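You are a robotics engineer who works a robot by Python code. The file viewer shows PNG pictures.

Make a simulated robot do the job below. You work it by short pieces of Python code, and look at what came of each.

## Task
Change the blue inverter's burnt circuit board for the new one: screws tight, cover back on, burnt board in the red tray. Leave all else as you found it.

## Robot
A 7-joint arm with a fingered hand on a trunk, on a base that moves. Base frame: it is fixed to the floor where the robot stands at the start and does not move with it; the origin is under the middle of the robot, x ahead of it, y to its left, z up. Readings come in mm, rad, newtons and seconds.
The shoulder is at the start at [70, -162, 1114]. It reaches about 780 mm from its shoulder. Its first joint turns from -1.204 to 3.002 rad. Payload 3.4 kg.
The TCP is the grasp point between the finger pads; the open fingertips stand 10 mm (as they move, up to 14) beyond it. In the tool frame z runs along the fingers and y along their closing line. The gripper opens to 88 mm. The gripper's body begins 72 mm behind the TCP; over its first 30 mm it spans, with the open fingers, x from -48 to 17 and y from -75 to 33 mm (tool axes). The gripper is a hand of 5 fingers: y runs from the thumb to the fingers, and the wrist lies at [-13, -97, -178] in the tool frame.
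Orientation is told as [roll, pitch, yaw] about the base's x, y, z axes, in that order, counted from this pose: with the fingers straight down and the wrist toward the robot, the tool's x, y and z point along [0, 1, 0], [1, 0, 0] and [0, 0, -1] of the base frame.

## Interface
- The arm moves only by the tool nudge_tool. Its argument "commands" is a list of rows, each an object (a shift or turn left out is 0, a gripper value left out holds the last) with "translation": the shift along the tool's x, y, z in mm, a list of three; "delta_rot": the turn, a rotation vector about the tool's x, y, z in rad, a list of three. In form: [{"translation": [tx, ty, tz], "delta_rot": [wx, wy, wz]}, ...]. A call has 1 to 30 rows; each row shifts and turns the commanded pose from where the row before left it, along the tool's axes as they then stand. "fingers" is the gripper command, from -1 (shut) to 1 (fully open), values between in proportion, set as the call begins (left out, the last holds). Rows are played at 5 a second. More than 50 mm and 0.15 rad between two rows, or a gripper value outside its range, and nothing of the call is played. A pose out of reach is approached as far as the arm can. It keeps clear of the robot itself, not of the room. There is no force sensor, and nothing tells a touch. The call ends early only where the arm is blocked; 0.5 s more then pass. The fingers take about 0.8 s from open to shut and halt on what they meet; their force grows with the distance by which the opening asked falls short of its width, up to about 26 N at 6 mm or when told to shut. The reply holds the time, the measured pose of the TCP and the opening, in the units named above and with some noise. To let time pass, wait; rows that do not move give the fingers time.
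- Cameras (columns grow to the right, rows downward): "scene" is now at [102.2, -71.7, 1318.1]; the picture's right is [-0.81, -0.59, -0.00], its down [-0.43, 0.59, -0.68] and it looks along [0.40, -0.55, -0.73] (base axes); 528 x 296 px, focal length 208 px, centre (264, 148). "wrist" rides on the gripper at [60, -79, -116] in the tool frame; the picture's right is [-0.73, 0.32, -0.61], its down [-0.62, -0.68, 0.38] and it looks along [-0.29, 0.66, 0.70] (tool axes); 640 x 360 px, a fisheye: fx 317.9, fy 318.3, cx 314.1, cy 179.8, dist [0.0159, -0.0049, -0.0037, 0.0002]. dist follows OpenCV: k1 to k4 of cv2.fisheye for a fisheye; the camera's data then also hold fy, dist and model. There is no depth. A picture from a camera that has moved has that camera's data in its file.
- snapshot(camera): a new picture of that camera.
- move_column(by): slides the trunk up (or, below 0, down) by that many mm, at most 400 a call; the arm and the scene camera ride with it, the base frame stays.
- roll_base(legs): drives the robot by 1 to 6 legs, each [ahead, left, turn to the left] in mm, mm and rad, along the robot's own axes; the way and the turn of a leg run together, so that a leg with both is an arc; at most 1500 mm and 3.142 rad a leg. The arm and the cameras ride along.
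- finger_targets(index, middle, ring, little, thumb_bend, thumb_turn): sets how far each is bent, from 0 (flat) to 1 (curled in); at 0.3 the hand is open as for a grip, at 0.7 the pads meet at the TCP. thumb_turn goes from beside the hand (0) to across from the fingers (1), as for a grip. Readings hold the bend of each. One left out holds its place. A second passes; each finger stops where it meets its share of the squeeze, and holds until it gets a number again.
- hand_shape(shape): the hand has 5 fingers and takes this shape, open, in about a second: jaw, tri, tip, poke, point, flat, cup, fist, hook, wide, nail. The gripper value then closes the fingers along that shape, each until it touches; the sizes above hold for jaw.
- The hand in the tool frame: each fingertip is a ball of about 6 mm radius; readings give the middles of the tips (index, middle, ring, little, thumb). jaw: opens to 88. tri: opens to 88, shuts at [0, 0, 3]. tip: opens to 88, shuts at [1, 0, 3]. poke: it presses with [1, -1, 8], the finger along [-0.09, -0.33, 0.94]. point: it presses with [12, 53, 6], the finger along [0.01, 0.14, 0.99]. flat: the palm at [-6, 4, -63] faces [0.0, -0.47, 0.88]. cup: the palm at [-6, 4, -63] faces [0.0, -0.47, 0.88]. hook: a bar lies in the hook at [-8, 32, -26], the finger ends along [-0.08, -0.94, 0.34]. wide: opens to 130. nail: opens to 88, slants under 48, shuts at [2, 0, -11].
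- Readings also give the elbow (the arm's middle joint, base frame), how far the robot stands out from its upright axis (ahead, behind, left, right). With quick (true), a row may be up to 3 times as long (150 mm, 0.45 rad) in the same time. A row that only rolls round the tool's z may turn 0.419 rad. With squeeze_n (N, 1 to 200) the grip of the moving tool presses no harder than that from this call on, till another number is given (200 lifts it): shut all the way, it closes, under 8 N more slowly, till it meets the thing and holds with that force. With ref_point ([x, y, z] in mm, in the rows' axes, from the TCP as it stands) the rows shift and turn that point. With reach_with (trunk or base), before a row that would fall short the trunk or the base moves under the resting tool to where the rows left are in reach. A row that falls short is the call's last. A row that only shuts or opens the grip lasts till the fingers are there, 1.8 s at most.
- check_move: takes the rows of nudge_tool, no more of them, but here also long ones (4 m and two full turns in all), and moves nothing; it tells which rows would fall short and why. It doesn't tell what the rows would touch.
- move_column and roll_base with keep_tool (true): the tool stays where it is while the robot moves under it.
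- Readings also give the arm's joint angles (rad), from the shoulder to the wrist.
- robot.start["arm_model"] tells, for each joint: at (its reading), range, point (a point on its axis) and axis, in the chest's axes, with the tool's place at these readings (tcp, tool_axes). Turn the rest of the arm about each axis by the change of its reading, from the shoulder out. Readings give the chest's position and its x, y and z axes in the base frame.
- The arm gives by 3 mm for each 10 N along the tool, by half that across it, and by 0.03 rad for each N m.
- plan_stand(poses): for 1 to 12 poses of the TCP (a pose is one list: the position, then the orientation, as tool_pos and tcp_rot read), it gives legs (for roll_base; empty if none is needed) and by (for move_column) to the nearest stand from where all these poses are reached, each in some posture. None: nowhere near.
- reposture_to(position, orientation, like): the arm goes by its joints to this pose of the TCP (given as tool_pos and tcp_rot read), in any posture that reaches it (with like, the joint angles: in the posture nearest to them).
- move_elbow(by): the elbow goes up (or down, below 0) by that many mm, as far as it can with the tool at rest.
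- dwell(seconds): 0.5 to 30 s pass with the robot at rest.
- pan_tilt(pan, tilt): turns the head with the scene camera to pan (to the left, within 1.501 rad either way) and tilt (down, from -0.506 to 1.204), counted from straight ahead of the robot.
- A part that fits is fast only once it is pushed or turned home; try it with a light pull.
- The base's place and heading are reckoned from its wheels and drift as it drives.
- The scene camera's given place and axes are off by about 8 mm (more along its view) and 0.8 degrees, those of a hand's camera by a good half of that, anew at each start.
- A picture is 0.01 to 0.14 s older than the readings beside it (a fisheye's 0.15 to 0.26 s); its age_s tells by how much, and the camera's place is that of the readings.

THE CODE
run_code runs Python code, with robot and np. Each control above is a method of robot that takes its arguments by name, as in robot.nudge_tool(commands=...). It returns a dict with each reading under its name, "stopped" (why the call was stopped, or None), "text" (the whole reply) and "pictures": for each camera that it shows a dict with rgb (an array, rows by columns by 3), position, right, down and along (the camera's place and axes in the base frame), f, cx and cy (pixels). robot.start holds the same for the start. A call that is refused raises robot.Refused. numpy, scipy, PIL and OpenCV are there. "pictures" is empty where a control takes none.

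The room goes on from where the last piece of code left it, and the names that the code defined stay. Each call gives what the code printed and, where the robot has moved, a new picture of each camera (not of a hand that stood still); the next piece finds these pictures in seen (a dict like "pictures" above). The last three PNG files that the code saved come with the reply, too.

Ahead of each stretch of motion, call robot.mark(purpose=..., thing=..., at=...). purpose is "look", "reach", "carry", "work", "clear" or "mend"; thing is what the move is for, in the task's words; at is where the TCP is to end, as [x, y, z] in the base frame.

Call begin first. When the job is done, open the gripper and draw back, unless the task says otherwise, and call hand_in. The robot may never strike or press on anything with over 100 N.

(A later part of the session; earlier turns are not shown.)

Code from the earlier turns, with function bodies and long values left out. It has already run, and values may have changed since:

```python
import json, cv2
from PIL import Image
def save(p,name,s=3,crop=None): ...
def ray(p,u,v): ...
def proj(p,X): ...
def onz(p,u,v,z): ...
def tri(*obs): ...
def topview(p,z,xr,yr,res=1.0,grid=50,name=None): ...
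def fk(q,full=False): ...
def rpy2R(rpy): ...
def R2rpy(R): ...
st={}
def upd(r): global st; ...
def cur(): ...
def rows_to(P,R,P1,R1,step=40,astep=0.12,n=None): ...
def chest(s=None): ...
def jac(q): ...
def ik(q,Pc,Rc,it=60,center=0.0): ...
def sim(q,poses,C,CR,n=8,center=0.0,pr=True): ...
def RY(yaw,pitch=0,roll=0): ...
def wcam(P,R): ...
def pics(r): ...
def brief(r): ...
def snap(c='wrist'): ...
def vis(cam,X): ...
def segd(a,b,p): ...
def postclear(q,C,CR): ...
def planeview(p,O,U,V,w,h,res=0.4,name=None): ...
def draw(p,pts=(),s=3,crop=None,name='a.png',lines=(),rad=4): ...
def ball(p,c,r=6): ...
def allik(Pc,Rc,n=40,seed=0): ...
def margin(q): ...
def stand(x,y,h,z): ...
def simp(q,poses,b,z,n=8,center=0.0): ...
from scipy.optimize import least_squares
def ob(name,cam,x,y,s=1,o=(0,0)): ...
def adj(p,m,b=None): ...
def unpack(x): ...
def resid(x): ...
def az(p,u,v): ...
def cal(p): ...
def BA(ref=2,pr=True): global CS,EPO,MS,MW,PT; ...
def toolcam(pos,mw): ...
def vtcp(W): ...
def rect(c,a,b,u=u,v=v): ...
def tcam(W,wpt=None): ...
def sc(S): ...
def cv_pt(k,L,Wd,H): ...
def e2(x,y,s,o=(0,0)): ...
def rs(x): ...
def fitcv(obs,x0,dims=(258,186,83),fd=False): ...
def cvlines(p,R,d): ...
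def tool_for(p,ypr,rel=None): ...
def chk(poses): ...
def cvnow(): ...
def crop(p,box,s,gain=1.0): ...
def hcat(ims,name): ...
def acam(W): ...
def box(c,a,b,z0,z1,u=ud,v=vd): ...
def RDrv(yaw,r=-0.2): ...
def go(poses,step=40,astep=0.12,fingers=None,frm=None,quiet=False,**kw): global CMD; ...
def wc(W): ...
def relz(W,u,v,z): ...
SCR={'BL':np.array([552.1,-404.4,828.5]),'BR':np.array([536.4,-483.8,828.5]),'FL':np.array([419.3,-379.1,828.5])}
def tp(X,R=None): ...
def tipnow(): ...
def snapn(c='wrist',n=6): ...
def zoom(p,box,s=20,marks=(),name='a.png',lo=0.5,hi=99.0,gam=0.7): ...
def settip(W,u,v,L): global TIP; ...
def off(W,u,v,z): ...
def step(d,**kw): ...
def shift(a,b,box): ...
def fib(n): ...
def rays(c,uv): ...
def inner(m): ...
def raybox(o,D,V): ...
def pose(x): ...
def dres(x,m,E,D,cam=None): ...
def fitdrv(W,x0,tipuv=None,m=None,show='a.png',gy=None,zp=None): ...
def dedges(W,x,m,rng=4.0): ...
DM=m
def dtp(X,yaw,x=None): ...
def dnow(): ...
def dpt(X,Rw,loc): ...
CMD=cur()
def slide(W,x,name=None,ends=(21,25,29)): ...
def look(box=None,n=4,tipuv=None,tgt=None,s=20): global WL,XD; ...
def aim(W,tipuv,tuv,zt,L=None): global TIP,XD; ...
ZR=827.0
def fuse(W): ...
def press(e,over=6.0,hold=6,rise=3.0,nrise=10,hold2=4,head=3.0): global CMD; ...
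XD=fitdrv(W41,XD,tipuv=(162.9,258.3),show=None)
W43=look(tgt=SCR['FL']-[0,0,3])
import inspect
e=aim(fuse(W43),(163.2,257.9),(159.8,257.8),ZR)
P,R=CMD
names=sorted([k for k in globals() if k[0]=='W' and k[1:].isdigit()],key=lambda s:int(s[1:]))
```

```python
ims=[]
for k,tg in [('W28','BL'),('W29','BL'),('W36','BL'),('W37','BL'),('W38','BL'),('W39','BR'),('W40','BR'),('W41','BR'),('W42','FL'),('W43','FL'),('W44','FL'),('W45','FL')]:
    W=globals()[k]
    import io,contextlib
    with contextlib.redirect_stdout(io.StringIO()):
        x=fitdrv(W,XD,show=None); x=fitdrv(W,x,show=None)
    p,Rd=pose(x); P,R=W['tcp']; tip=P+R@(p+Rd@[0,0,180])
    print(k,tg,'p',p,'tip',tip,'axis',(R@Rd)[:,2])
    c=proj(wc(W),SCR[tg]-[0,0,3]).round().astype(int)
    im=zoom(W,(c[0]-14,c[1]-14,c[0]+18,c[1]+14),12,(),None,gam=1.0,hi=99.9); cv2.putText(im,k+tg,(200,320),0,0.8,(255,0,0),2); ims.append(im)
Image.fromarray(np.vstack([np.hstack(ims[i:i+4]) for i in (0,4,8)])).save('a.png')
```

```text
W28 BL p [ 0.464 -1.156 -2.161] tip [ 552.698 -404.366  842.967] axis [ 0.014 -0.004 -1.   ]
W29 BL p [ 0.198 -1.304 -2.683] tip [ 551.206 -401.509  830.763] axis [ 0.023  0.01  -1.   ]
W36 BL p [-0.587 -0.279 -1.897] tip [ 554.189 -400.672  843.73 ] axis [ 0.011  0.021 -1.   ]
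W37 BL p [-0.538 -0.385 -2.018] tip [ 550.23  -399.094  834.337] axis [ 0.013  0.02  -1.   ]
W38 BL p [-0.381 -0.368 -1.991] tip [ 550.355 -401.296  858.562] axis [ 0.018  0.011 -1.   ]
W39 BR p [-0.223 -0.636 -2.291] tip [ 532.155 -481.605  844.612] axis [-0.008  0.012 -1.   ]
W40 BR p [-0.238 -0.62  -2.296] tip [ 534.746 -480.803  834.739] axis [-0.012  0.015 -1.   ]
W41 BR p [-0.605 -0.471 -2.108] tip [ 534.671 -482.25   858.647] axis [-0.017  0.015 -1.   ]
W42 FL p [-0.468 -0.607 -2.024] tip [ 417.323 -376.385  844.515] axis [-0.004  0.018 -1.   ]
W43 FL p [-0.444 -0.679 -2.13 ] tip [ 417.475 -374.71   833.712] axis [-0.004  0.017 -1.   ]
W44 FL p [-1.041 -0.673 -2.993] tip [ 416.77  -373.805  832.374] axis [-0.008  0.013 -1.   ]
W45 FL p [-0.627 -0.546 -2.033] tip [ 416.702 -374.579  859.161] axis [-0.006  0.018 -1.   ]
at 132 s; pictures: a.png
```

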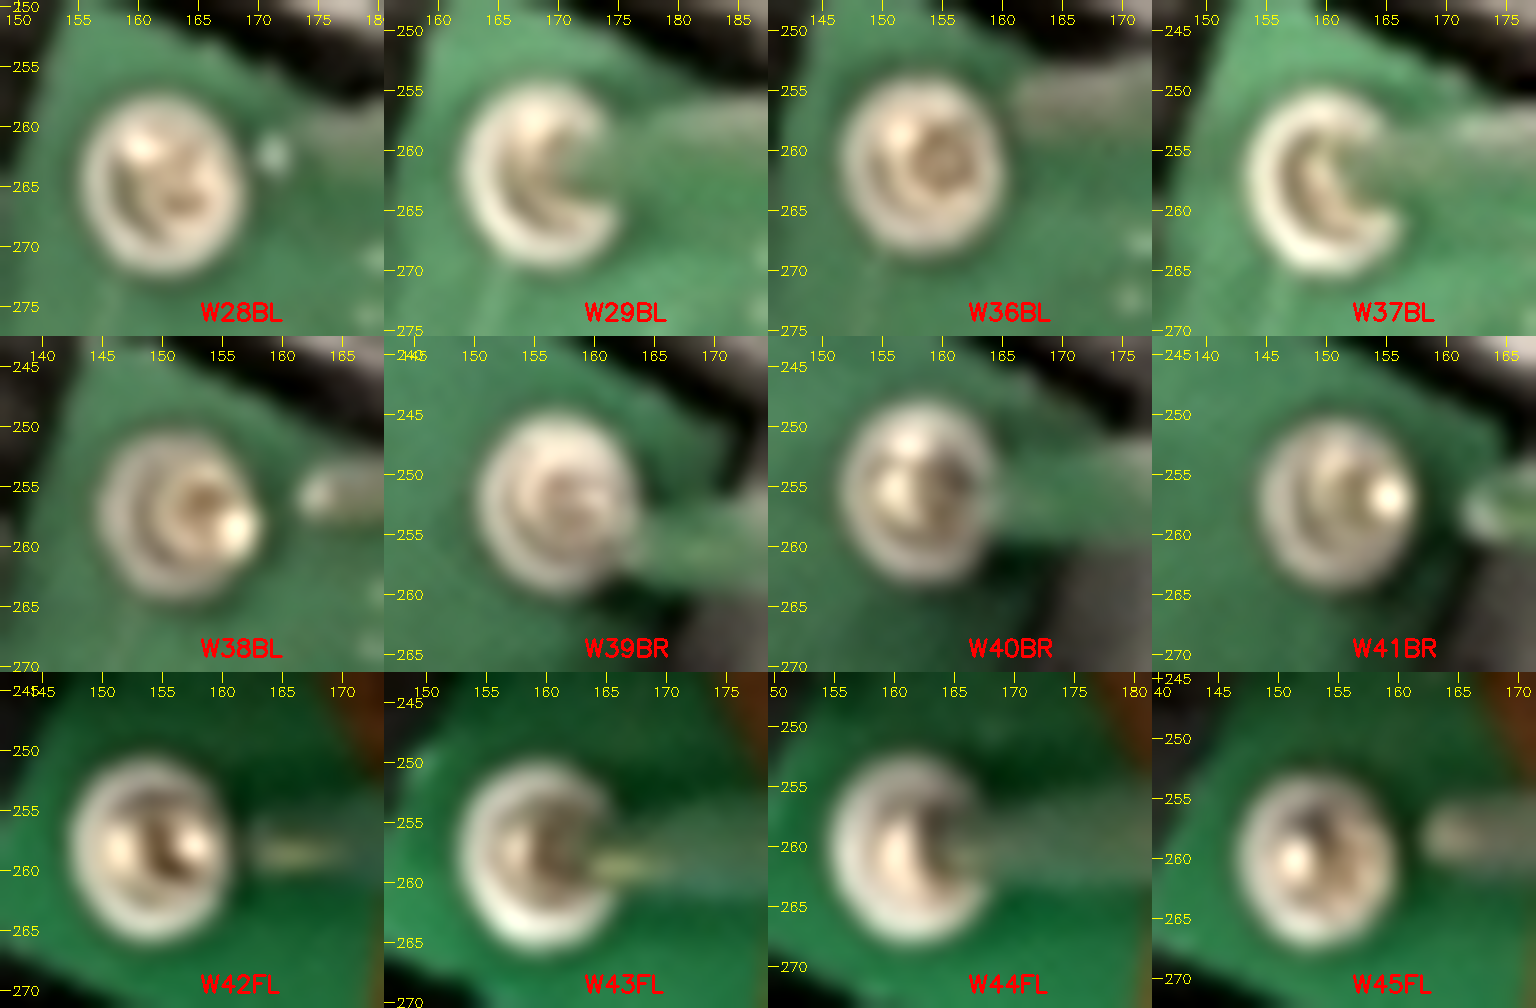

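```python
from scipy.ndimage import map_coordinates
def ringfit(W,X0,rad=7.5,cam=None,ch=0,skip=None,rng=2.5):
    """centre of a bright ring lying level at X0's height: edge search along spokes"""
    cam=cam or wc(W); im=W.get('f32',W['rgb']).astype(float)[...,ch]; X=np.array(X0,float); r=rad
    for it in range(4):
        th=np.linspace(0,2*np.pi,48,endpoint=False); rs=np.linspace(r-rng,r+rng,41); pts=[];ws=[]
        for t in th:
            Q=X+np.outer(rs,[np.cos(t),np.sin(t),0]); uv=proj(cam,Q); v=map_coordinates(im,[uv[:,1],uv[:,0]],order=3)
            g=-np.gradient(v); i=int(np.argmax(g))
            if 0<i<40:
                d=(g[i-1]-g[i+1])/(2*(g[i-1]-2*g[i]+g[i+1])+1e-9); pts.append(X[:2]+(rs[i]+d*(rs[1]-rs[0]))*np.array([np.cos(t),np.sin(t)])); ws.append(g[i])
        pts=np.array(pts); ws=np.array(ws); k=ws>0.5*np.median(ws); pts=pts[k]
        s=least_squares(lambda x:np.linalg.norm(pts-x[:2],axis=1)-x[2],[X[0],X[1],r],loss='cauchy',f_scale=0.2)
        X[:2]=s.x[:2]; r=s.x[2]; rng=max(1.5,rng*0.7)
    return X,r,proj(cam,X),np.median(np.abs(s.fun)),len(pts)
for k in ['W28','W29','W36','W37','W38','W39','W40','W41','W42','W43','W44','W45']:
    W=globals()[k]; out={}
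    for tg in SCR:
        try:
            X,r_,uv,m,n=ringfit(W,SCR[tg]-[0,0,3],rng=4.5); out[tg]=X
            print(k,tg,X.round(2),round(r_,2),uv.round(2),round(m,2),n)
        except Exception as ex: print(k,tg,'x')
    print('    FL-BL',np.linalg.norm(out['FL']-out['BL']).round(2),'BL-BR',np.linalg.norm(out['BR']-out['BL']).round(2),'cam z',wc(W)['position'][2].round(1))
```

```text
W28 BL [ 551.33 -403.56  827.  ] 6.87 [162.05 264.92] 0.07 48
W28 BR [ 536.06 -482.83  827.  ] 6.96 [230.22 292.48] 0.11 36
numpy/_core/fromnumeric.py:3860: RuntimeWarning: Mean of empty slice.
  return _methods._mean(a, axis=axis, dtype=dtype,
numpy/_core/_methods.py:144: RuntimeWarning: invalid value encountered in scalar divide
  ret = ret.dtype.type(ret / rcount)
W28 FL x
Traceback (most recent call last):
  File "code94", line 23, in <module>
    print('    FL-BL',np.linalg.norm(out['FL']-out['BL']).round(2),'BL-BR',np.linalg.norm(out['BR']-out['BL']).round(2),'cam z',wc(W)['position'][2].round(1))
                                     ~~~^^^^^^
KeyError: 'FL'
at 132 s; pictures: none, as the robot has not moved
```

```python
import warnings; warnings.filterwarnings('ignore')
RES={}
for k in ['W28','W29','W36','W37','W38','W39','W40','W41','W42','W43','W44','W45']:
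    W=globals()[k]; out={}
    for tg in SCR:
        try:
            X,r_,uv,m,n=ringfit(W,SCR[tg]-[0,0,3],rng=4.5)
            if m<0.25 and 6.3<r_<7.7: out[tg]=X
            print(k,tg,X.round(2),round(r_,2),uv.round(2),round(m,2),n)
        except Exception as ex: pass
    d=lambda a,b: np.linalg.norm(out[a]-out[b]).round(2) if a in out and b in out else None
    print('    FL-BL',d('FL','BL'),'BL-BR',d('BL','BR'),'FL-BR',d('FL','BR'),'cam z',wc(W)['position'][2].round(1),'tcp z',W['tcp'][0][2]); RES[k]=out
```

```text
W28 BL [ 551.33 -403.56  827.  ] 6.87 [162.05 264.92] 0.07 48
W28 BR [ 536.06 -482.83  827.  ] 6.96 [230.22 292.48] 0.11 36
    FL-BL None BL-BR 80.73 FL-BR None cam z 1123.2 tcp z 1020.9
W29 BL [ 551.6  -404.01  827.  ] 6.88 [169.11 262.09] 0.06 41
W29 BR [ 536.26 -483.1   827.  ] 6.74 [238.7  290.59] 0.09 32
    FL-BL None BL-BR 80.57 FL-BR None cam z 1109.7 tcp z 1008.1
W36 BL [ 552.1  -402.97  827.  ] 6.78 [153.35 261.22] 0.07 48
W36 BR [ 536.68 -481.74  827.  ] 6.87 [220.7  289.19] 0.07 48
    FL-BL None BL-BR 80.26 FL-BR None cam z 1119.8 tcp z 1021.7
W37 BL [ 551.75 -404.47  827.  ] 6.92 [160.42 257.74] 0.05 40
W37 BR [ 536.88 -483.47  827.  ] 7.24 [228.51 285.85] 0.1 35
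    FL-BL None BL-BR 80.39 FL-BR None cam z 1110.3 tcp z 1012.2
W38 BL [ 552.02 -404.93  827.  ] 6.88 [151.27 257.46] 0.15 48
W38 BR [ 536.43 -484.37  827.  ] 6.92 [216.18 285.08] 0.08 48
    FL-BL None BL-BR 80.95 FL-BR None cam z 1135.4 tcp z 1036.5
W39 BL [ 552.37 -404.56  827.  ] 6.77 [ 83.1  207.93] 0.11 48
W39 BR [ 536.94 -484.29  827.  ] 6.86 [157.16 252.62] 0.06 46
W39 FL [ 418.71 -378.6   827.  ] 6.89 [ 23.42 351.65] 0.09 48
    FL-BL 136.17 BL-BR 81.21 FL-BR 158.58 cam z 1120.7 tcp z 1022.3
W40 BL [ 552.12 -403.62  827.  ] 6.74 [ 83.02 210.47] 0.07 48
W40 BR [ 536.9  -482.02  827.  ] 6.72 [158.45 255.56] 0.08 44
W40 FL [ 419.97 -378.07  827.  ] 6.86 [ 23.25 357.22] 0.07 29
    FL-BL 134.6 BL-BR 79.86 FL-BR 156.46 cam z 1111.4 tcp z 1012.4
W41 BL [ 552.21 -405.11  827.  ] 6.84 [ 79.58 215.1 ] 0.09 47
W41 BR [ 536.66 -484.57  827.  ] 6.76 [150.88 257.5 ] 0.05 48
W41 FL [ 418.74 -379.16  827.  ] 6.83 [ 23.76 352.29] 0.08 48
    FL-BL 135.97 BL-BR 80.96 FL-BR 158.17 cam z 1135.5 tcp z 1036.4
W42 BL [ 551.46 -403.97  827.  ] 6.83 [205.69 146.18] 0.13 42
W42 BR [ 536.13 -483.29  827.  ] 7.04 [257.14 184.53] 0.16 39
W42 FL [ 418.27 -377.88  827.  ] 6.9 [154.17 258.25] 0.07 47
    FL-BL 135.73 BL-BR 80.79 FL-BR 158.13 cam z 1120.6 tcp z 1022.4
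W43 BL [ 551.45 -403.71  827.  ] 7.02 [211.55 143.96] 0.12 43
W43 BR [ 535.95 -482.38  827.  ] 6.89 [262.79 183.01] 0.15 41
W43 FL [ 418.43 -377.73  827.  ] 7.0 [159.84 257.75] 0.06 40
    FL-BL 135.53 BL-BR 80.18 FL-BR 157.36 cam z 1111.4 tcp z 1011.5
W44 BL [ 552.29 -403.52  827.  ] 6.96 [213.43 145.11] 0.09 40
W44 BR [ 536.3  -482.42  827.  ] 6.9 [264.73 184.67] 0.09 38
W44 FL [ 418.47 -377.36  827.  ] 6.97 [161.76 260.19] 0.05 39
    FL-BL 136.35 BL-BR 80.5 FL-BR 157.87 cam z 1108.5 tcp z 1009.2
W45 BL [ 552.62 -405.31  827.  ] 7.19 [203.2  151.13] 0.18 43
W45 BR [ 536.41 -484.58  827.  ] 6.81 [252.87 188.27] 0.14 37
W45 FL [ 417.78 -378.61  827.  ] 6.92 [153.23 260.14] 0.07 48
    FL-BL 137.46 BL-BR 80.91 FL-BR 159.07 cam z 1135.8 tcp z 1037.0
at 132 s; pictures: none, as the robot has not moved
```

```python
W45b=snapn(n=12)
def patch(W,X,half=10,res=0.05,ch=None):
    cam=wc(W); d=cam['position']-X; d[2]=0; d/=np.linalg.norm(d); a=-d; b=np.array([a[1],-a[0],0])
    g=np.arange(-half,half,res); A,B=np.meshgrid(g,g); P=X+A[...,None]*a+B[...,None]*b
    uv=proj(cam,P); im=W.get('f32',W['rgb']).astype(float)
    o=np.stack([map_coordinates(im[...,c],[uv[...,1],uv[...,0]],order=3) for c in range(3)],-1)
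    tn=np.hypot(*(cam['position']-X)[:2])/(cam['position']-X)[2]
    return o,tn
rows=[]
for pair in ([('W28','BL'),('W36','BL'),('W39','BR'),('W42','FL')],[('W38','BL'),('W41','BR'),('W45','FL'),('W45b','FL')]):
    r_=[]
    for k,tg in pair:
        W=globals()[k]; X=ringfit(W,SCR[tg]-[0,0,3],rng=4.5)[0]; o,tn=patch(W,X)
        g=o[...,0]; l,h=np.percentile(g,55),np.percentile(g,99.5); g=(np.clip((g-l)/(h-l),0,1)*255).astype(np.uint8); g=np.ascontiguousarray(np.dstack([g]*3))
        cv2.circle(g,(200,200),140,(0,255,0),1); cv2.drawMarker(g,(200,200),(255,0,0),0,10); cv2.putText(g,f'{k} {tg} tan {tn:.2f}',(5,20),0,0.6,(255,255,0),1); r_.append(g)
    rows.append(np.hstack(r_))
Image.fromarray(np.vstack(rows)).save('a.png')
```

```text
at 132 s; pictures: a.png
```

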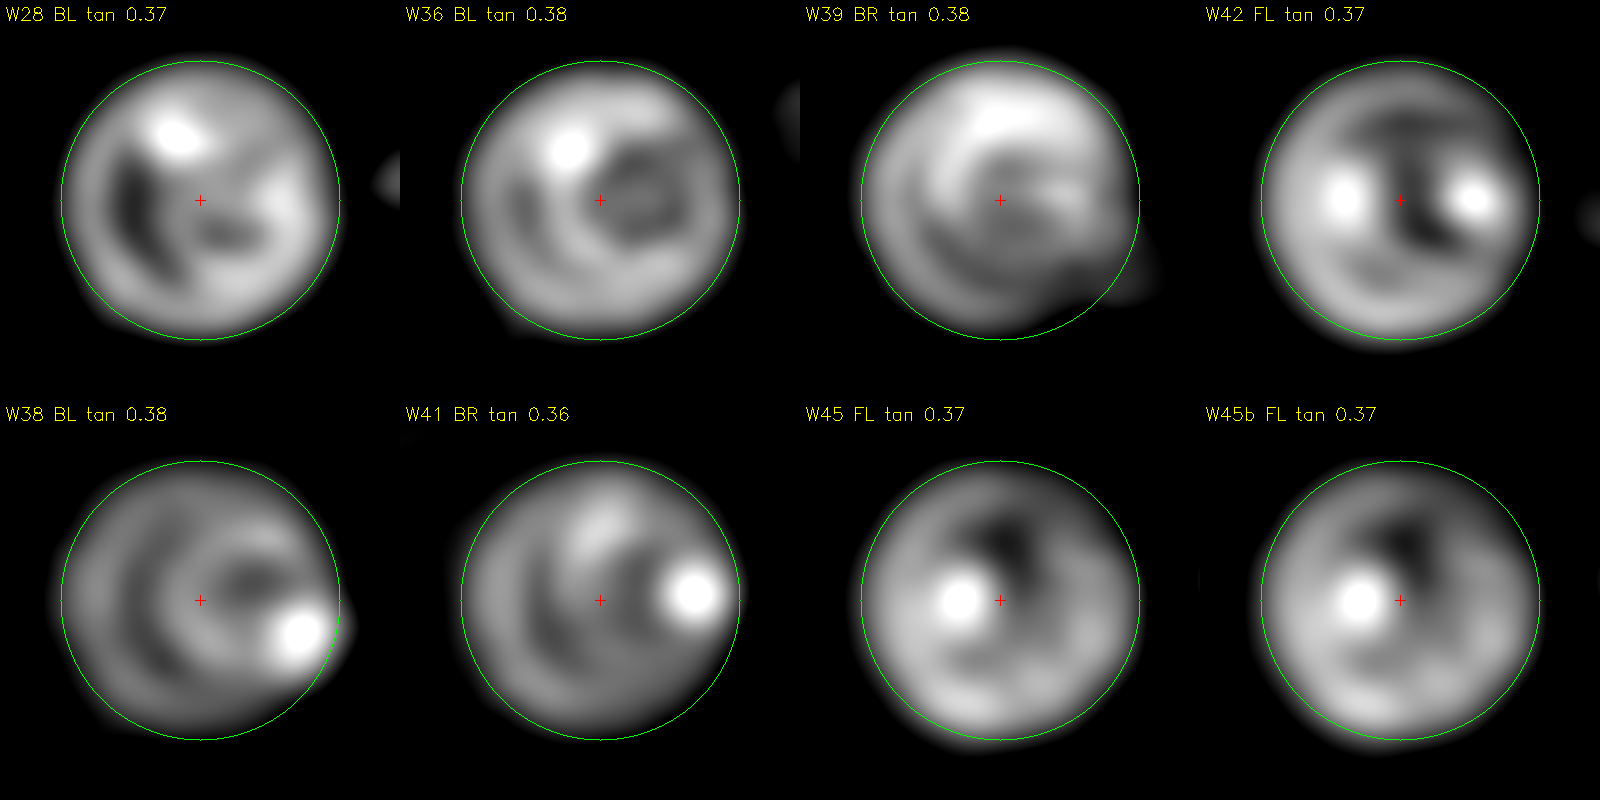

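```python
robot.mark(purpose="work", thing="front-left screw of the burnt board", at=[418.5,-375.7,1003])
P,R=CMD; P0=P.copy()
zs=[1023,1013,1010,1006,1002.3]+[1002.3]*11
rows=[]; a=P
for z in zs:
    p=np.array([P0[0]+0.2,P0[1],z]); rows.append({'translation':(R.T@(p-a)).tolist()}); a=p
r=upd(robot.nudge_tool(commands=rows)); CMD=(a,R); brief(r)
for i in range(5):
    s_=robot.snapshot(camera='wrist'); print(s_.get('time_s'),s_.get('tool_pos'))
W46=look()
```

```text
stop None t 135.2 pos [417.8, -376.6, 1008.7] rot [-0.222, 0.003, -0.401] w 34.7 q [1.824, 2.004, -2.218, 2.227, -2.581, 1.014, -2.236] elb [93.2, -361.7, 1259.0]
None None
None None
None None
None None
None None
p [-1.283 -0.593 -3.266] axis [ 0.222 -0.004  0.975] twist 5.9 tip [ 38.634  -1.396 172.251] [162.863 260.572] n 197 rms 0.12
tip world [ 415.933 -376.07   832.175] axis [-0.006  0.004 -1.   ] cmd-read [ 0.899  0.904 -6.4  ]
at 138 s; pictures: scene, wrist, a.png
```

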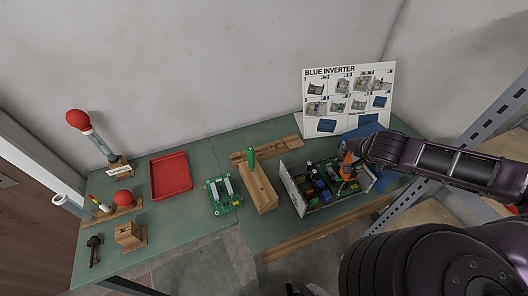

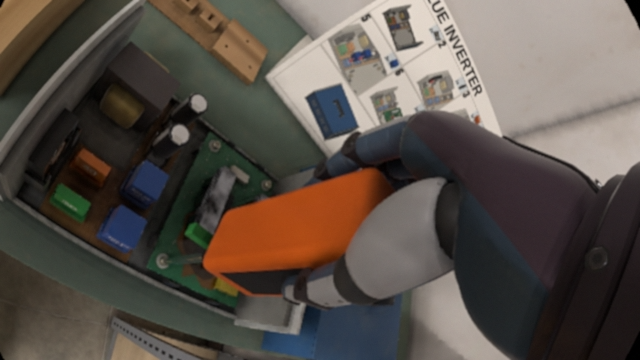

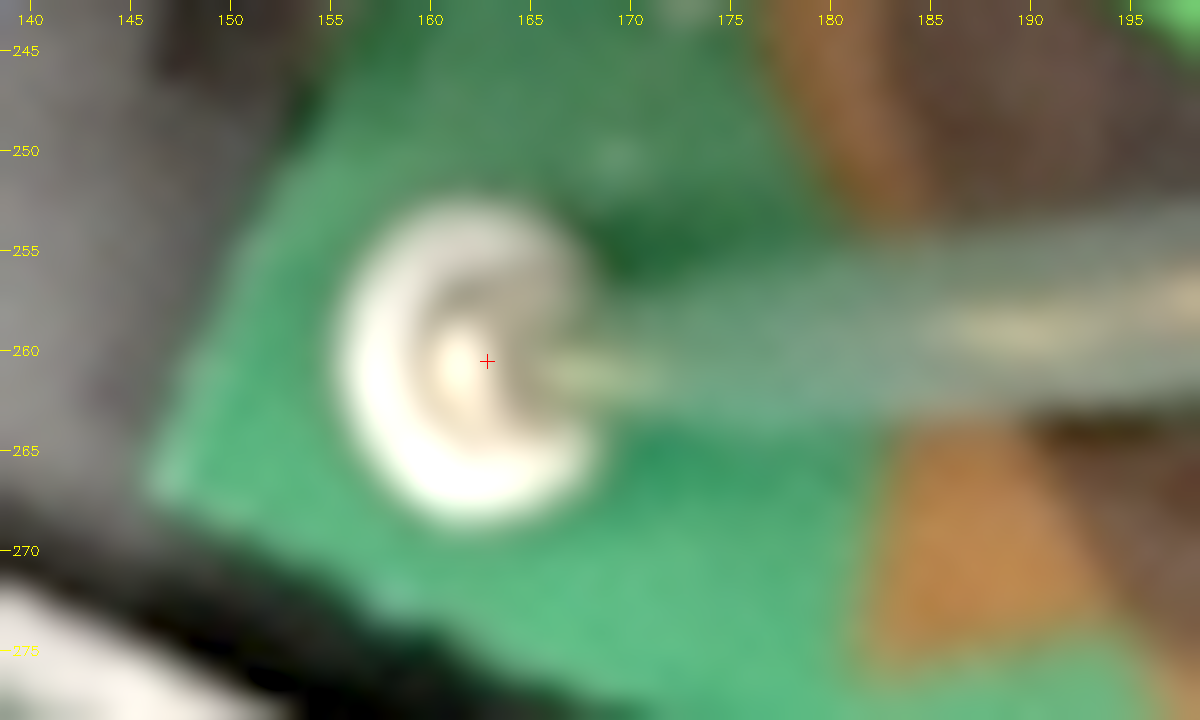

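```python
am=robot.start['arm_model']; print([np.round(j['range'],2) for j in am['joints']] if 'joints' in am else am)
q0=np.array(st['joint angles']); b0=(126.6,88.7,0.004)
for cz in (1303,1200,1130):
    print('chest',cz)
    simp(q0,[('up',(418,-376,1110),RY(-0.4,0,-0.22)),('blk',(556,-147,1080),RY(-0.09,0,-0.17)),('blk',(556,-147,987),RY(-0.09,0,-0.17)),('up',(556,-147,1060),RY(-0.09,0,-0.17)),
      ('FL',(419,-379,833),RY(-0.19,0,-0.1)),('rack',(710,-385,820),RY(-0.19,0,-0.1)),('rack',(746,-414,820),RY(-0.19,0,-0.1)),('BL',(552,-404,833),RY(-0.19,0,-0.1)),('BR',(536,-484,833),RY(-0.19,0,-0.3)),
      ('old up',(477,-431,950),RY(-1.0)),('old',(477,-431,850),RY(-1.76)),('up',(500,-400,1100),RY(-1.76)),('over',(560,-150,1100),RY(-1.72)),('tray up',(800,80,950),RY(-1.72)),('tray',(838,115,826),RY(-1.72)),('new',(651,-33,838),RY(-1.72))],b0,cz)
```

```text
{'at': [1.97152, 0.52639, -1.897, 2.3445, -2.04151, 1.4104, -1.25], 'range': [[-1.15192, 2.96706], [-0.40143, 2.56563], [-2.56563, 2.56563], [0.03491, 2.51327], [-2.86234, 2.86234], [-1.41372, 1.41372], [-3.00197, 3.00197]], 'point': [[69.2, -93.7, 0.2], [69.2, -160.2, 0.3], [143.0, -206.7, 31.6], [331.2, -292.0, 101.7], [345.8, -207.6, 80.0], [318.6, -41.4, 24.1], [351.7, -41.4, -19.8]], 'axis': [[0.0, -1.0, 0.0013], [0.3907, -0.0012, -0.9205], [0.7959, -0.502, 0.3384], [-0.2219, 0.2782, 0.9345], [-0.1533, 0.9366, -0.3152], [-0.7576, -0.3162, -0.5711], [0.6019, 0.0003, -0.7986]], 'slides': [False, False, False, False, False, False, False], 'tcp': [415.5, -28.7, -153.7], 'tool_axes': [[-0.0009, 1.0, -0.0003], [1.0, 0.0009, 0.0], [0.0, -0.0003, -1.0]]}
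chest 1303
   up q [ 1.59  2.36 -2.34  2.45 -2.63  1.41 -2.14] elb [ 411. -294. 1328.] err 270.6 0.167 post 254
   blk q [ 1.82  2.54 -2.54  2.21 -2.85  0.9  -2.66] elb [ 361. -330. 1353.] err 10.4 0.033 post 206
   blk q [ 1.62  2.49 -2.54  2.   -2.85  0.73 -2.72] elb [ 380. -321. 1322.] err 29.3 0.159 post 204
   up q [ 1.78  2.55 -2.54  2.18 -2.85  0.86 -2.68] elb [ 362. -330. 1347.] err 12.8 0.058 post 206
   FL q [ 0.68  2.55 -2.55  0.72 -2.76 -0.71 -2.99] elb [ 310. -331. 1177.] err 117.3 0.191 post 146
   rack q [ 0.95  2.21 -2.56  0.5  -2.8  -0.36 -2.87] elb [ 407. -260. 1175.] err 26.3 0.089 post 170
   rack q [ 0.96  2.21 -2.56  0.47 -2.8  -0.37 -2.87] elb [ 409. -260. 1179.] err 59.3 0.131 post 290
   BL q [ 0.76  2.32 -2.57  0.44 -2.79 -0.61 -2.87] elb [ 361. -287. 1153.] err 67.0 0.021 post 229
   BR q [ 0.77  2.42 -2.56  0.45 -2.81 -0.52 -3.  ] elb [ 345. -308. 1169.] err 36.1 0.022 post 193
   old up q [ 1.04  2.42 -2.36  0.85 -2.72  0.49 -2.5 ] elb [ 380. -306. 1217.] err 142.7 0.247 post 197
   old q [ 1.07  2.55 -2.56  1.16 -2.68  0.64 -1.65] elb [ 349. -331. 1230.] err 16.4 0.032 post 200
   up q [ 1.77  2.55 -2.56  1.37 -2.43  1.35 -1.96] elb [ 361. -331. 1345.] err 71.8 0.158 post 202
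   over q [ 1.77  2.22 -2.45  1.84 -2.16  1.41 -1.26] elb [ 433. -260. 1373.] err 0.0 0.0 post 208
   tray up q [ 1.33  1.33 -2.56  0.52 -2.08  1.06 -1.6 ] elb [ 496.   -4. 1257.] err 82.2 0.18 post 344
   tray q [ 1.11  1.2  -2.56  0.13 -2.1   0.92 -1.81] elb [ 467.   36. 1196.] err 145.3 0.266 post 453
   new q [ 1.06  1.48 -2.56  0.57 -2.23  1.01 -1.52] elb [ 479.  -48. 1177.] err 0.0 0.0 post 451
chest 1200
   up q [ 2.42  2.38 -2.52  2.47 -2.12  1.41 -2.35] elb [ 326. -298. 1368.] err 223.7 0.222 post 225
   blk q [ 2.2   2.56 -2.56  2.22 -2.51  0.94 -2.82] elb [ 328. -332. 1304.] err 6.1 0.014 post 190
   blk q [ 1.88  2.56 -2.56  2.22 -2.82  0.89 -2.68] elb [ 354. -332. 1257.] err 7.8 0.026 post 193
   up q [ 2.13  2.56 -2.57  2.24 -2.59  0.93 -2.78] elb [ 334. -334. 1293.] err 6.0 0.014 post 193
   FL q [ 1.06  2.56 -2.57  1.09 -2.75 -0.07 -3.  ] elb [ 344. -334. 1126.] err 172.4 0.24 post 195
   rack q [ 1.26  2.43 -2.57  0.93 -2.79 -0.13 -3.  ] elb [ 390. -309. 1151.] err 18.0 0.093 post 199
   rack q [ 1.21  2.36 -2.57  0.76 -2.76 -0.2  -3.  ] elb [ 403. -295. 1138.] err 35.5 0.158 post 240
   BL q [ 1.08  2.42 -2.57  0.82 -2.76 -0.19 -3.  ] elb [ 380. -307. 1117.] err 121.9 0.1 post 235
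   BR q [ 0.89  2.46 -2.57  0.46 -2.83 -0.51 -3.  ] elb [ 351. -316. 1088.] err 103.6 0.079 post 195
   old up q [ 1.5   2.46 -2.51  0.81 -2.31  0.74 -2.99] elb [ 388. -315. 1199.] err 151.2 0.33 post 200
   old q [ 1.3   2.53 -2.55  1.16 -2.54  0.92 -1.85] elb [ 367. -328. 1162.] err 63.5 0.139 post 210
   up q [ 2.    2.53 -2.55  1.17 -2.38  1.4  -2.28] elb [ 352. -328. 1280.] err 91.7 0.092 post 204
   over q [ 2.11  2.18 -2.55  1.83 -1.94  1.4  -1.39] elb [ 403. -251. 1346.] err 25.8 0.045 post 204
   tray up q [ 1.41  1.19 -2.55  0.1  -1.98  1.38 -2.  ] elb [ 486.   38. 1180.] err 84.8 0.045 post 338
   tray q [ 1.29  1.17 -2.55  0.1  -2.02  1.38 -1.97] elb [ 479.   45. 1145.] err 178.4 0.1 post 453
   new q [ 1.37  1.62 -2.57  1.03 -2.13  1.13 -1.37] elb [ 504.  -92. 1165.] err 0.0 0.0 post 440
chest 1130
   up q [ 2.7   2.38 -2.48  2.5  -1.92  1.41 -2.43] elb [ 273. -299. 1326.] err 225.1 0.198 post 218
   blk q [ 2.41  2.55 -2.54  2.14 -2.28  0.98 -2.98] elb [ 304. -332. 1260.] err 0.0 0.0 post 188
   blk q [ 2.11  2.56 -2.55  2.24 -2.6   0.94 -2.77] elb [ 336. -333. 1222.] err 7.3 0.016 post 187
   up q [ 2.36  2.56 -2.56  2.18 -2.35  0.96 -2.94] elb [ 308. -334. 1252.] err 0.0 0.0 post 186
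   FL q [ 1.46  2.56 -2.56  1.56 -2.72  0.65 -3.  ] elb [ 362. -334. 1119.] err 182.0 0.417 post 188
   rack q [ 1.45  2.54 -2.56  1.15 -2.85  0.04 -3.  ] elb [ 367. -330. 1117.] err 24.3 0.135 post 202
   rack q [ 1.39  2.47 -2.56  0.97 -2.82 -0.06 -3.  ] elb [ 385. -316. 1107.] err 36.3 0.193 post 211
   BL q [ 1.38  2.55 -2.56  1.21 -2.86  0.22 -3.  ] elb [ 365. -331. 1106.] err 122.3 0.19 post 207
   BR q [ 1.17  2.55 -2.56  0.8  -2.86 -0.1  -3.  ] elb [ 356. -331. 1072.] err 130.7 0.198 post 203
   old up q [ 1.69  2.55 -2.56  1.56 -2.86  1.16 -2.31] elb [ 365. -330. 1158.] err 157.0 0.375 post 204
   old q [ 1.51  2.55 -2.56  1.2  -2.48  1.1  -1.96] elb [ 367. -331. 1128.] err 79.7 0.18 post 207
   up q [ 2.17  2.55 -2.56  1.09 -2.39  1.4  -2.47] elb [ 333. -331. 1232.] err 96.2 0.063 post 195
   over q [ 2.28  2.14 -2.56  1.79 -1.84  1.4  -1.49] elb [ 379. -244. 1312.] err 41.5 0.115 post 197
   tray up q [ 1.61  1.28 -2.54  0.46 -1.92  1.39 -1.77] elb [ 492.   14. 1169.] err 76.9 0.084 post 334
   tray q [ 1.38  1.15 -2.54  0.13 -2.01  1.41 -1.93] elb [ 481.   50. 1100.] err 151.7 0.051 post 453
   new q [ 1.54  1.67 -2.55  1.18 -2.04  1.2  -1.36] elb [ 504. -106. 1149.] err 0.0 0.0 post 434
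at 138 s; pictures: none, as the robot has not moved
```

```python
q0=np.array(am['at'])
qn=np.array(st['joint angles']); C,CR=stand(*b0,1303); print(CR@fk(qn)[0]+C, st['tool_pos'])
for cz in (1303,1150):
    print('chest',cz)
    simp(qn,[('up',(470,-376,1110),RY(-0.4,0,-0.22)),('blk',(556,-147,1080),RY(-0.09,0,-0.17)),('blk',(556,-147,987),RY(-0.09,0,-0.17)),('up',(556,-147,1060),RY(-0.09,0,-0.17)),
      ('FL',(419,-379,833),RY(-0.19,0,-0.1)),('rack',(710,-385,820),RY(-0.19,0,-0.1)),('rack',(746,-414,820),RY(-0.19,0,-0.1)),('BL',(552,-404,833),RY(-0.19,0,-0.1)),('BR',(536,-484,833),RY(-0.19,0,-0.3)),
      ('old up',(477,-431,950),RY(-1.0)),('old',(477,-431,850),RY(-1.76)),('up',(500,-400,1100),RY(-1.76)),('over',(560,-150,1100),RY(-1.72)),('tray up',(800,80,950),RY(-1.72)),('tray',(838,115,826),RY(-1.72)),('new',(651,-33,838),RY(-1.72))],b0,cz)
```

```text
[ 421.051 -374.186 1007.405] [417.8, -376.6, 1008.7]
chest 1303
   up q [ 1.89  1.88 -1.88  2.2  -2.24  1.28 -2.4 ] elb [ 136. -374. 1274.] err 0.0 0.0 post 171
   blk q [ 1.78  1.17 -2.02  2.36 -2.38  1.34 -1.76] elb [ 341. -345. 1322.] err 0.0 0.0 post 142
   blk q [ 1.53  1.09 -2.11  2.24 -2.68  1.23 -1.58] elb [ 362. -333. 1283.] err 0.0 0.0 post 186
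   up q [ 1.73  1.16 -2.04  2.34 -2.45  1.32 -1.72] elb [ 345. -343. 1314.] err 0.0 0.0 post 187
   FL q [-0.07  1.41 -0.87  1.57 -2.86  0.3  -1.84] elb [ 211. -373. 1233.] err 22.5 0.107 post 143
   rack q [ 1.13  0.74 -2.26  0.54 -1.15  0.11 -2.99] elb [ 408. -263. 1183.] err 41.2 0.11 post 149
   rack q [ 1.    0.78 -1.72  0.5  -1.58  0.25 -3.  ] elb [ 397. -267. 1170.] err 63.6 0.116 post 274
   BL q [ 0.72  1.23 -1.56  1.23 -2.66  0.22 -1.97] elb [ 284. -353. 1206.] err 0.0 0.0 post 164
   BR q [ 0.71  1.2  -1.59  1.01 -2.72  0.18 -2.03] elb [ 287. -349. 1199.] err 0.0 0.0 post 157
   old up q [ 0.65  1.61 -1.34  1.81 -2.57  0.87 -1.32] elb [ 213. -381. 1295.] err 0.0 0.0 post 140
   old q [ 0.63  1.21 -1.33  1.39 -2.42  1.25 -0.85] elb [ 283. -350. 1198.] err 0.0 0.0 post 143
   up q [ 1.91  1.42 -2.24  1.66 -2.1   1.41 -1.06] elb [ 268. -373. 1310.] err 72.9 0.13 post 143
   over q [ 2.19  0.52 -2.55  1.97 -1.44  1.41 -0.28] elb [ 436. -210. 1444.] err 60.4 0.035 post 147
   tray up q [ 1.5  -0.15 -2.32  0.64 -1.45  1.41 -0.63] elb [ 496.   -4. 1261.] err 80.9 0.189 post 384
   tray q [ 1.35 -0.3  -2.56  0.25 -1.17  1.41 -0.82] elb [ 474.   37. 1216.] err 172.6 0.171 post 453
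   new q [ 1.28 -0.08 -2.57  0.69 -1.36  1.28 -0.54] elb [ 483.  -31. 1192.] err 0.0 0.0 post 452
chest 1150
   up q [ 0.86  1.94 -0.56  2.08 -1.75  1.35 -2.5 ] elb [ 139. -365. 1233.] err 0.0 0.0 post 174
   blk q [-0.35  2.24  0.51  2.29 -1.75  1.09 -1.89] elb [ 289. -305. 1332.] err 0.0 0.0 post 163
   blk q [-0.62  2.22  0.46  2.38 -2.15  1.05 -1.6 ] elb [ 333. -309. 1296.] err 0.0 0.0 post 212
   up q [-0.39  2.24  0.48  2.32 -1.83  1.07 -1.83] elb [ 297. -305. 1327.] err 0.0 0.0 post 213
   FL q [ 0.79  1.9  -1.6   2.07 -2.81  0.39 -1.82] elb [ 145. -373. 1202.] err 0.0 0.0 post 151
   rack q [ 0.97  0.98 -1.06  0.96 -2.04  0.76 -2.95] elb [ 364. -314. 1054.] err 0.0 0.0 post 142
   rack q [ 1.2   0.9  -1.49  0.73 -1.79  0.6  -3.  ] elb [ 397. -296. 1076.] err 67.3 0.052 post 228
   BL q [ 1.1   1.56 -1.59  1.66 -2.15  0.54 -2.48] elb [ 226. -380. 1135.] err 0.0 0.0 post 137
   BR q [ 1.08  1.56 -1.61  1.49 -2.2   0.5  -2.62] elb [ 224. -380. 1135.] err 0.0 0.0 post 124
   old up q [ 1.26  1.81 -1.41  2.   -2.2   1.22 -1.78] elb [ 155. -378. 1169.] err 0.0 0.0 post 125
   old q [-0.85  1.79  0.26  1.77 -2.11  1.34 -0.83] elb [ 271. -371. 1178.] err 0.0 0.0 post 143
   up q [-0.15  2.35 -0.15  1.77 -1.45  1.39 -1.15] elb [ 256. -293. 1359.] err 0.0 0.0 post 151
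   over q [-0.43  2.51  0.43  2.05 -1.26  1.41 -0.61] elb [ 328. -243. 1373.] err 39.5 0.178 post 236
   tray up q [-1.12  2.51  1.04  1.72 -1.57  1.41 -0.47] elb [ 441. -232. 1253.] err 205.9 0.459 post 290
   tray q [-1.12  2.51  0.86  1.77 -1.61  1.15 -0.41] elb [ 441. -235. 1249.] err 282.2 0.533 post 328
   new q [-1.12  2.51  0.75  1.92 -1.6   1.32 -0.28] elb [ 441. -237. 1246.] err 122.5 0.253 post 326
at 138 s; pictures: none, as the robot has not moved
```

```python
robot.mark(purpose="clear", thing="power driver off the front-left screw", at=[425,-374,1062])
P,R=CMD
r=go([(P+[0,0,18],R,2),(P+[0,0,36],R,9),(P+[6,2,60],R,24)])
W47=look(box=(125,235,190,280),tgt=[419.3,-379.1,827])
Pa,Ra=dtp((505,-335,926),-0.25); Pb,Rb=dtp((552,-215,926),-0.12); Pc,Rc=dtp((557.5,-147.9,884),-0.09)
print(Pa,R2rpy(Ra),Pb,Pc,R2rpy(Rc))
chk([(Pa,Ra),(Pb,Rb),(Pc,Rc),(Pc-[0,0,76],Rc)])
```

```text
stop None t 141.4 pos [424.6, -376.7, 1063.9] rot [-0.219, 0.012, -0.403] w 34.6 q [1.784, 2.021, -1.955, 2.297, -2.37, 1.161, -2.358] elb [92.0, -363.2, 1269.0]
p [-0.773 -0.348 -1.854] axis [ 0.232 -0.005  0.973] twist 5.2 tip [ 41.049  -1.263 173.218] [160.566 259.032] n 200 rms 0.13
tip world [ 422.429 -373.126  885.929] axis [-0.01   0.021 -1.   ] cmd-read [ 0.099  3.004 -1.6  ]
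[ 505.445 -334.818 1104.019] [-0.234 -0.005 -0.342] [ 552.418 -214.762 1104.019] [ 557.91  -147.649 1062.019] [-0.234 -0.005 -0.182]
every row is in reach
fingertips at the last pose, as now bent (base frame): [[584.0, -143.0, 979.0], [583.0, -162.0, 983.0], [596.0, -176.0, 989.0], [593.0, -185.0, 1005.0], [535.0, -148.0, 980.0]]
at 141 s; pictures: scene, wrist, a.png
```

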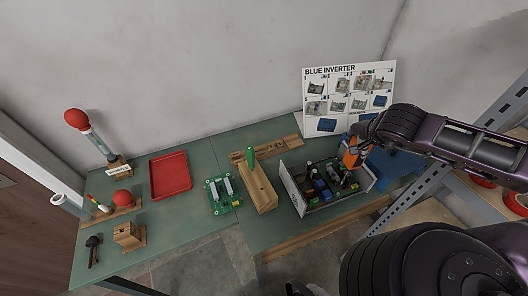

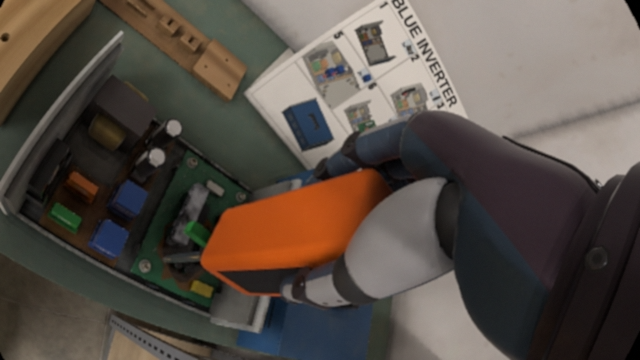

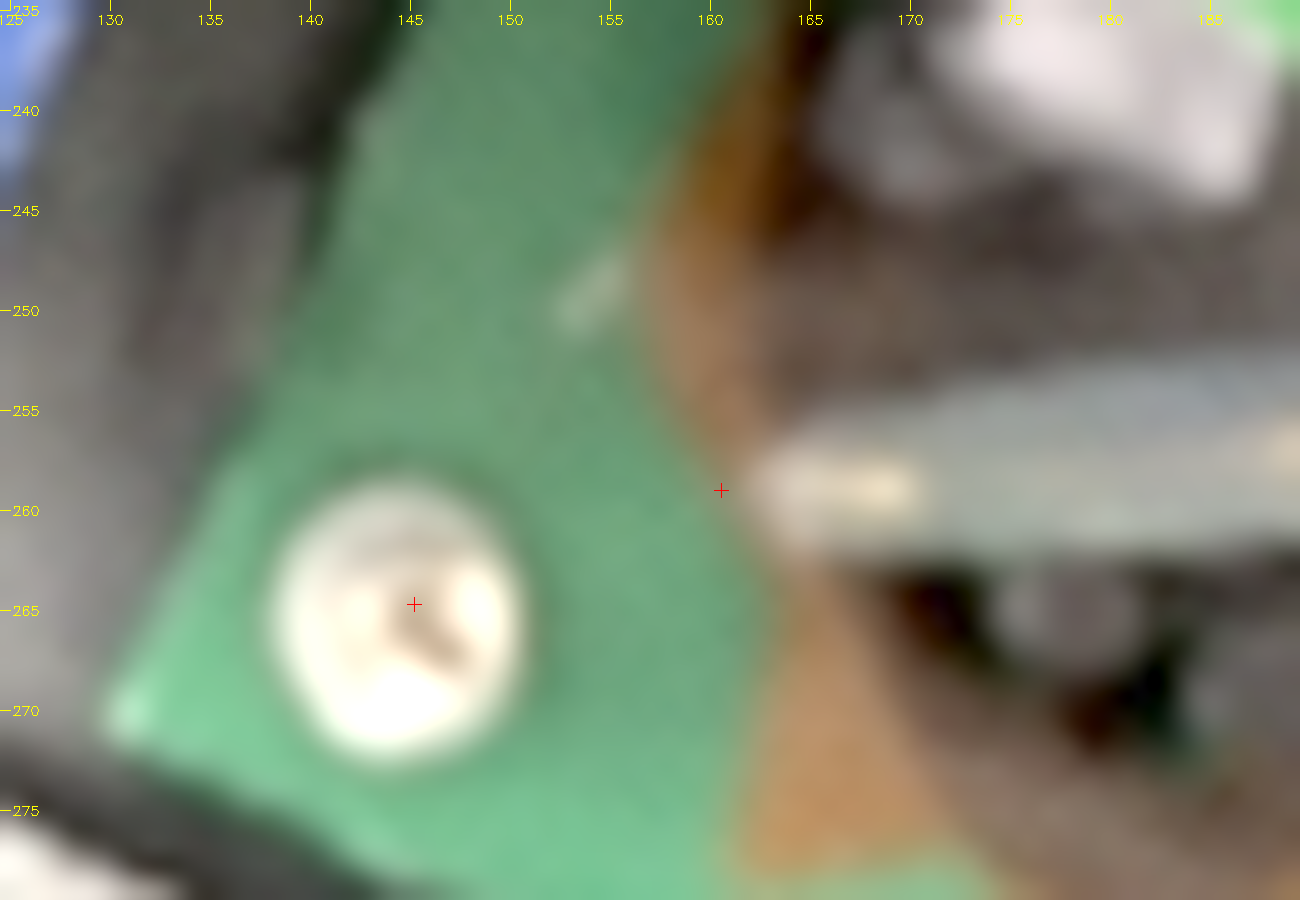

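```python
robot.mark(purpose="carry", thing="power driver back to its block", at=[558,-148,987])
Pb,Rb=dtp((548,-225,926),-0.12); Pc,Rc=dtp((557.5,-147.9,880),-0.09); Pd=Pc+[0,-12,24]
r=go([(Pa,Ra,35),(Pb,Rb,40),(Pd,Rc,35),(Pc,Rc,14)])
W48=look(box=(140,235,200,280),tgt=[557.5,-147.9,870])
```

```text
stop None t 144.4 pos [559.6, -149.3, 1060.0] rot [-0.232, -0.003, -0.185] w 34.6 q [1.778, 1.047, -2.129, 2.327, -2.436, 1.426, -1.578] elb [373.6, -328.5, 1331.5]
p [-0.522 -0.559 -2.067] axis [0.231 0.001 0.973] twist 4.9 tip [ 41.054  -0.467 173.065] [161.058 258.301] n 201 rms 0.13
tip world [ 559.696 -149.153  882.131] axis [ 0.004  0.    -1.   ] cmd-read [-1.69   1.651 -1.981]
at 144 s; pictures: scene, wrist, a.png
```

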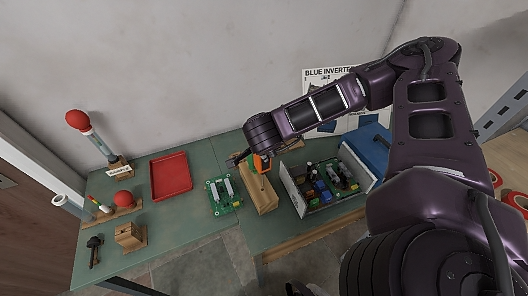

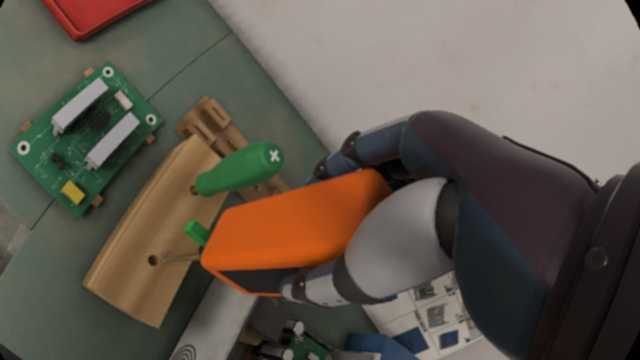

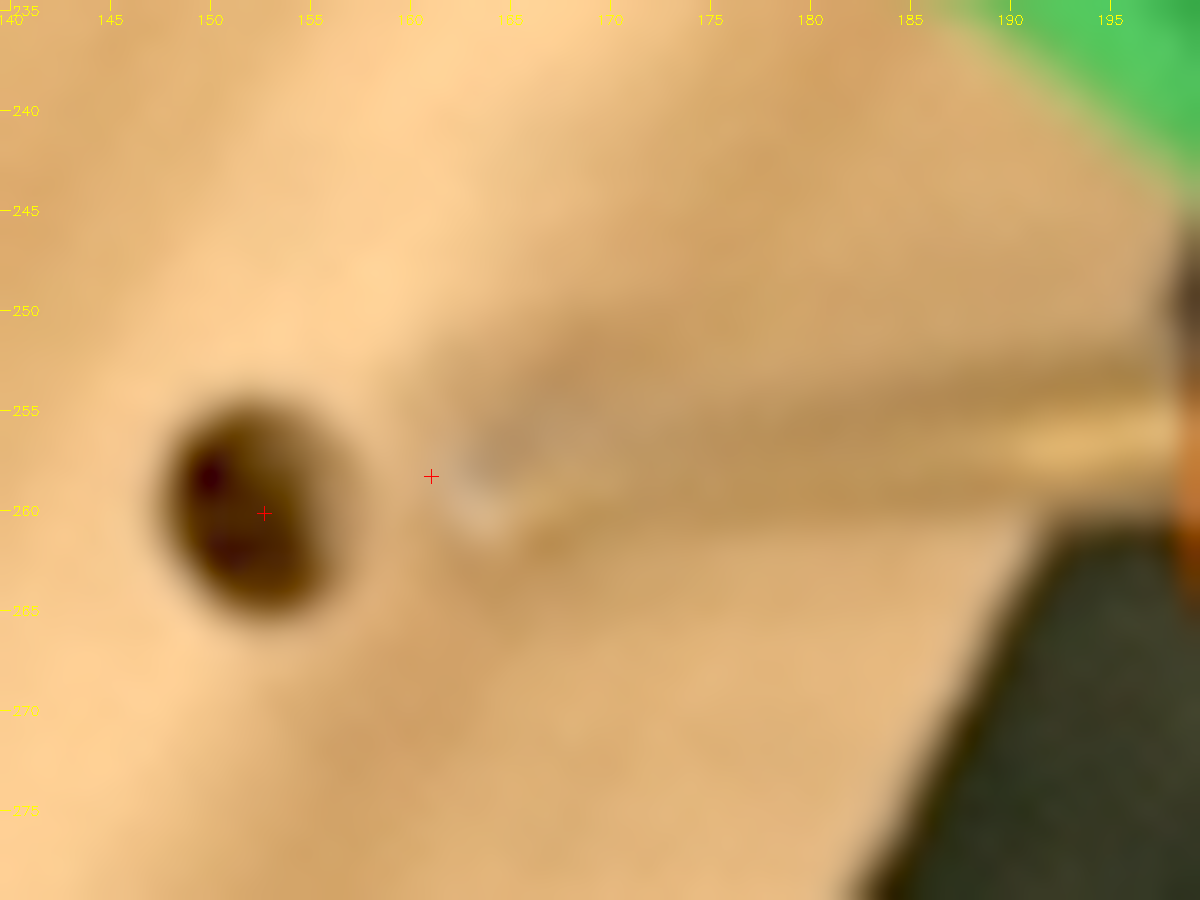

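```python
e=aim(W48,(162.4,258.3),(152.7,259.8),870)
P,R=CMD
r=go([(P+[e[0]*0.6,e[1]*0.6,e[2]+5],R,6)])
W49=look(box=(140,235,200,280),tgt=[557.5,-147.9,870])
```

```text
p [-0.22  -1.041 -2.46 ] axis [0.225 0.008 0.974] twist 4.7 tip [ 40.275   0.364 172.92 ] [162.268 258.061] n 202 rms 0.14
L 177.5 offset [ -3.133   3.797 -12.455]
stop None t 145.1 pos [556.5, -146.9, 1053.4] rot [-0.232, -0.003, -0.185] w 34.6 q [1.799, 1.033, -2.164, 2.335, -2.442, 1.421, -1.55] elb [372.3, -324.1, 1327.8]
p [-0.407 -0.779 -2.281] axis [0.228 0.004 0.974] twist 4.8 tip [ 40.716  -0.049 172.957] [161.626 258.138] n 201 rms 0.11
tip world [ 556.95  -147.128  875.716] axis [ 0.007 -0.003 -1.   ] cmd-read [-0.469  1.529 -2.836]
at 145 s; pictures: scene, wrist, a.png
```

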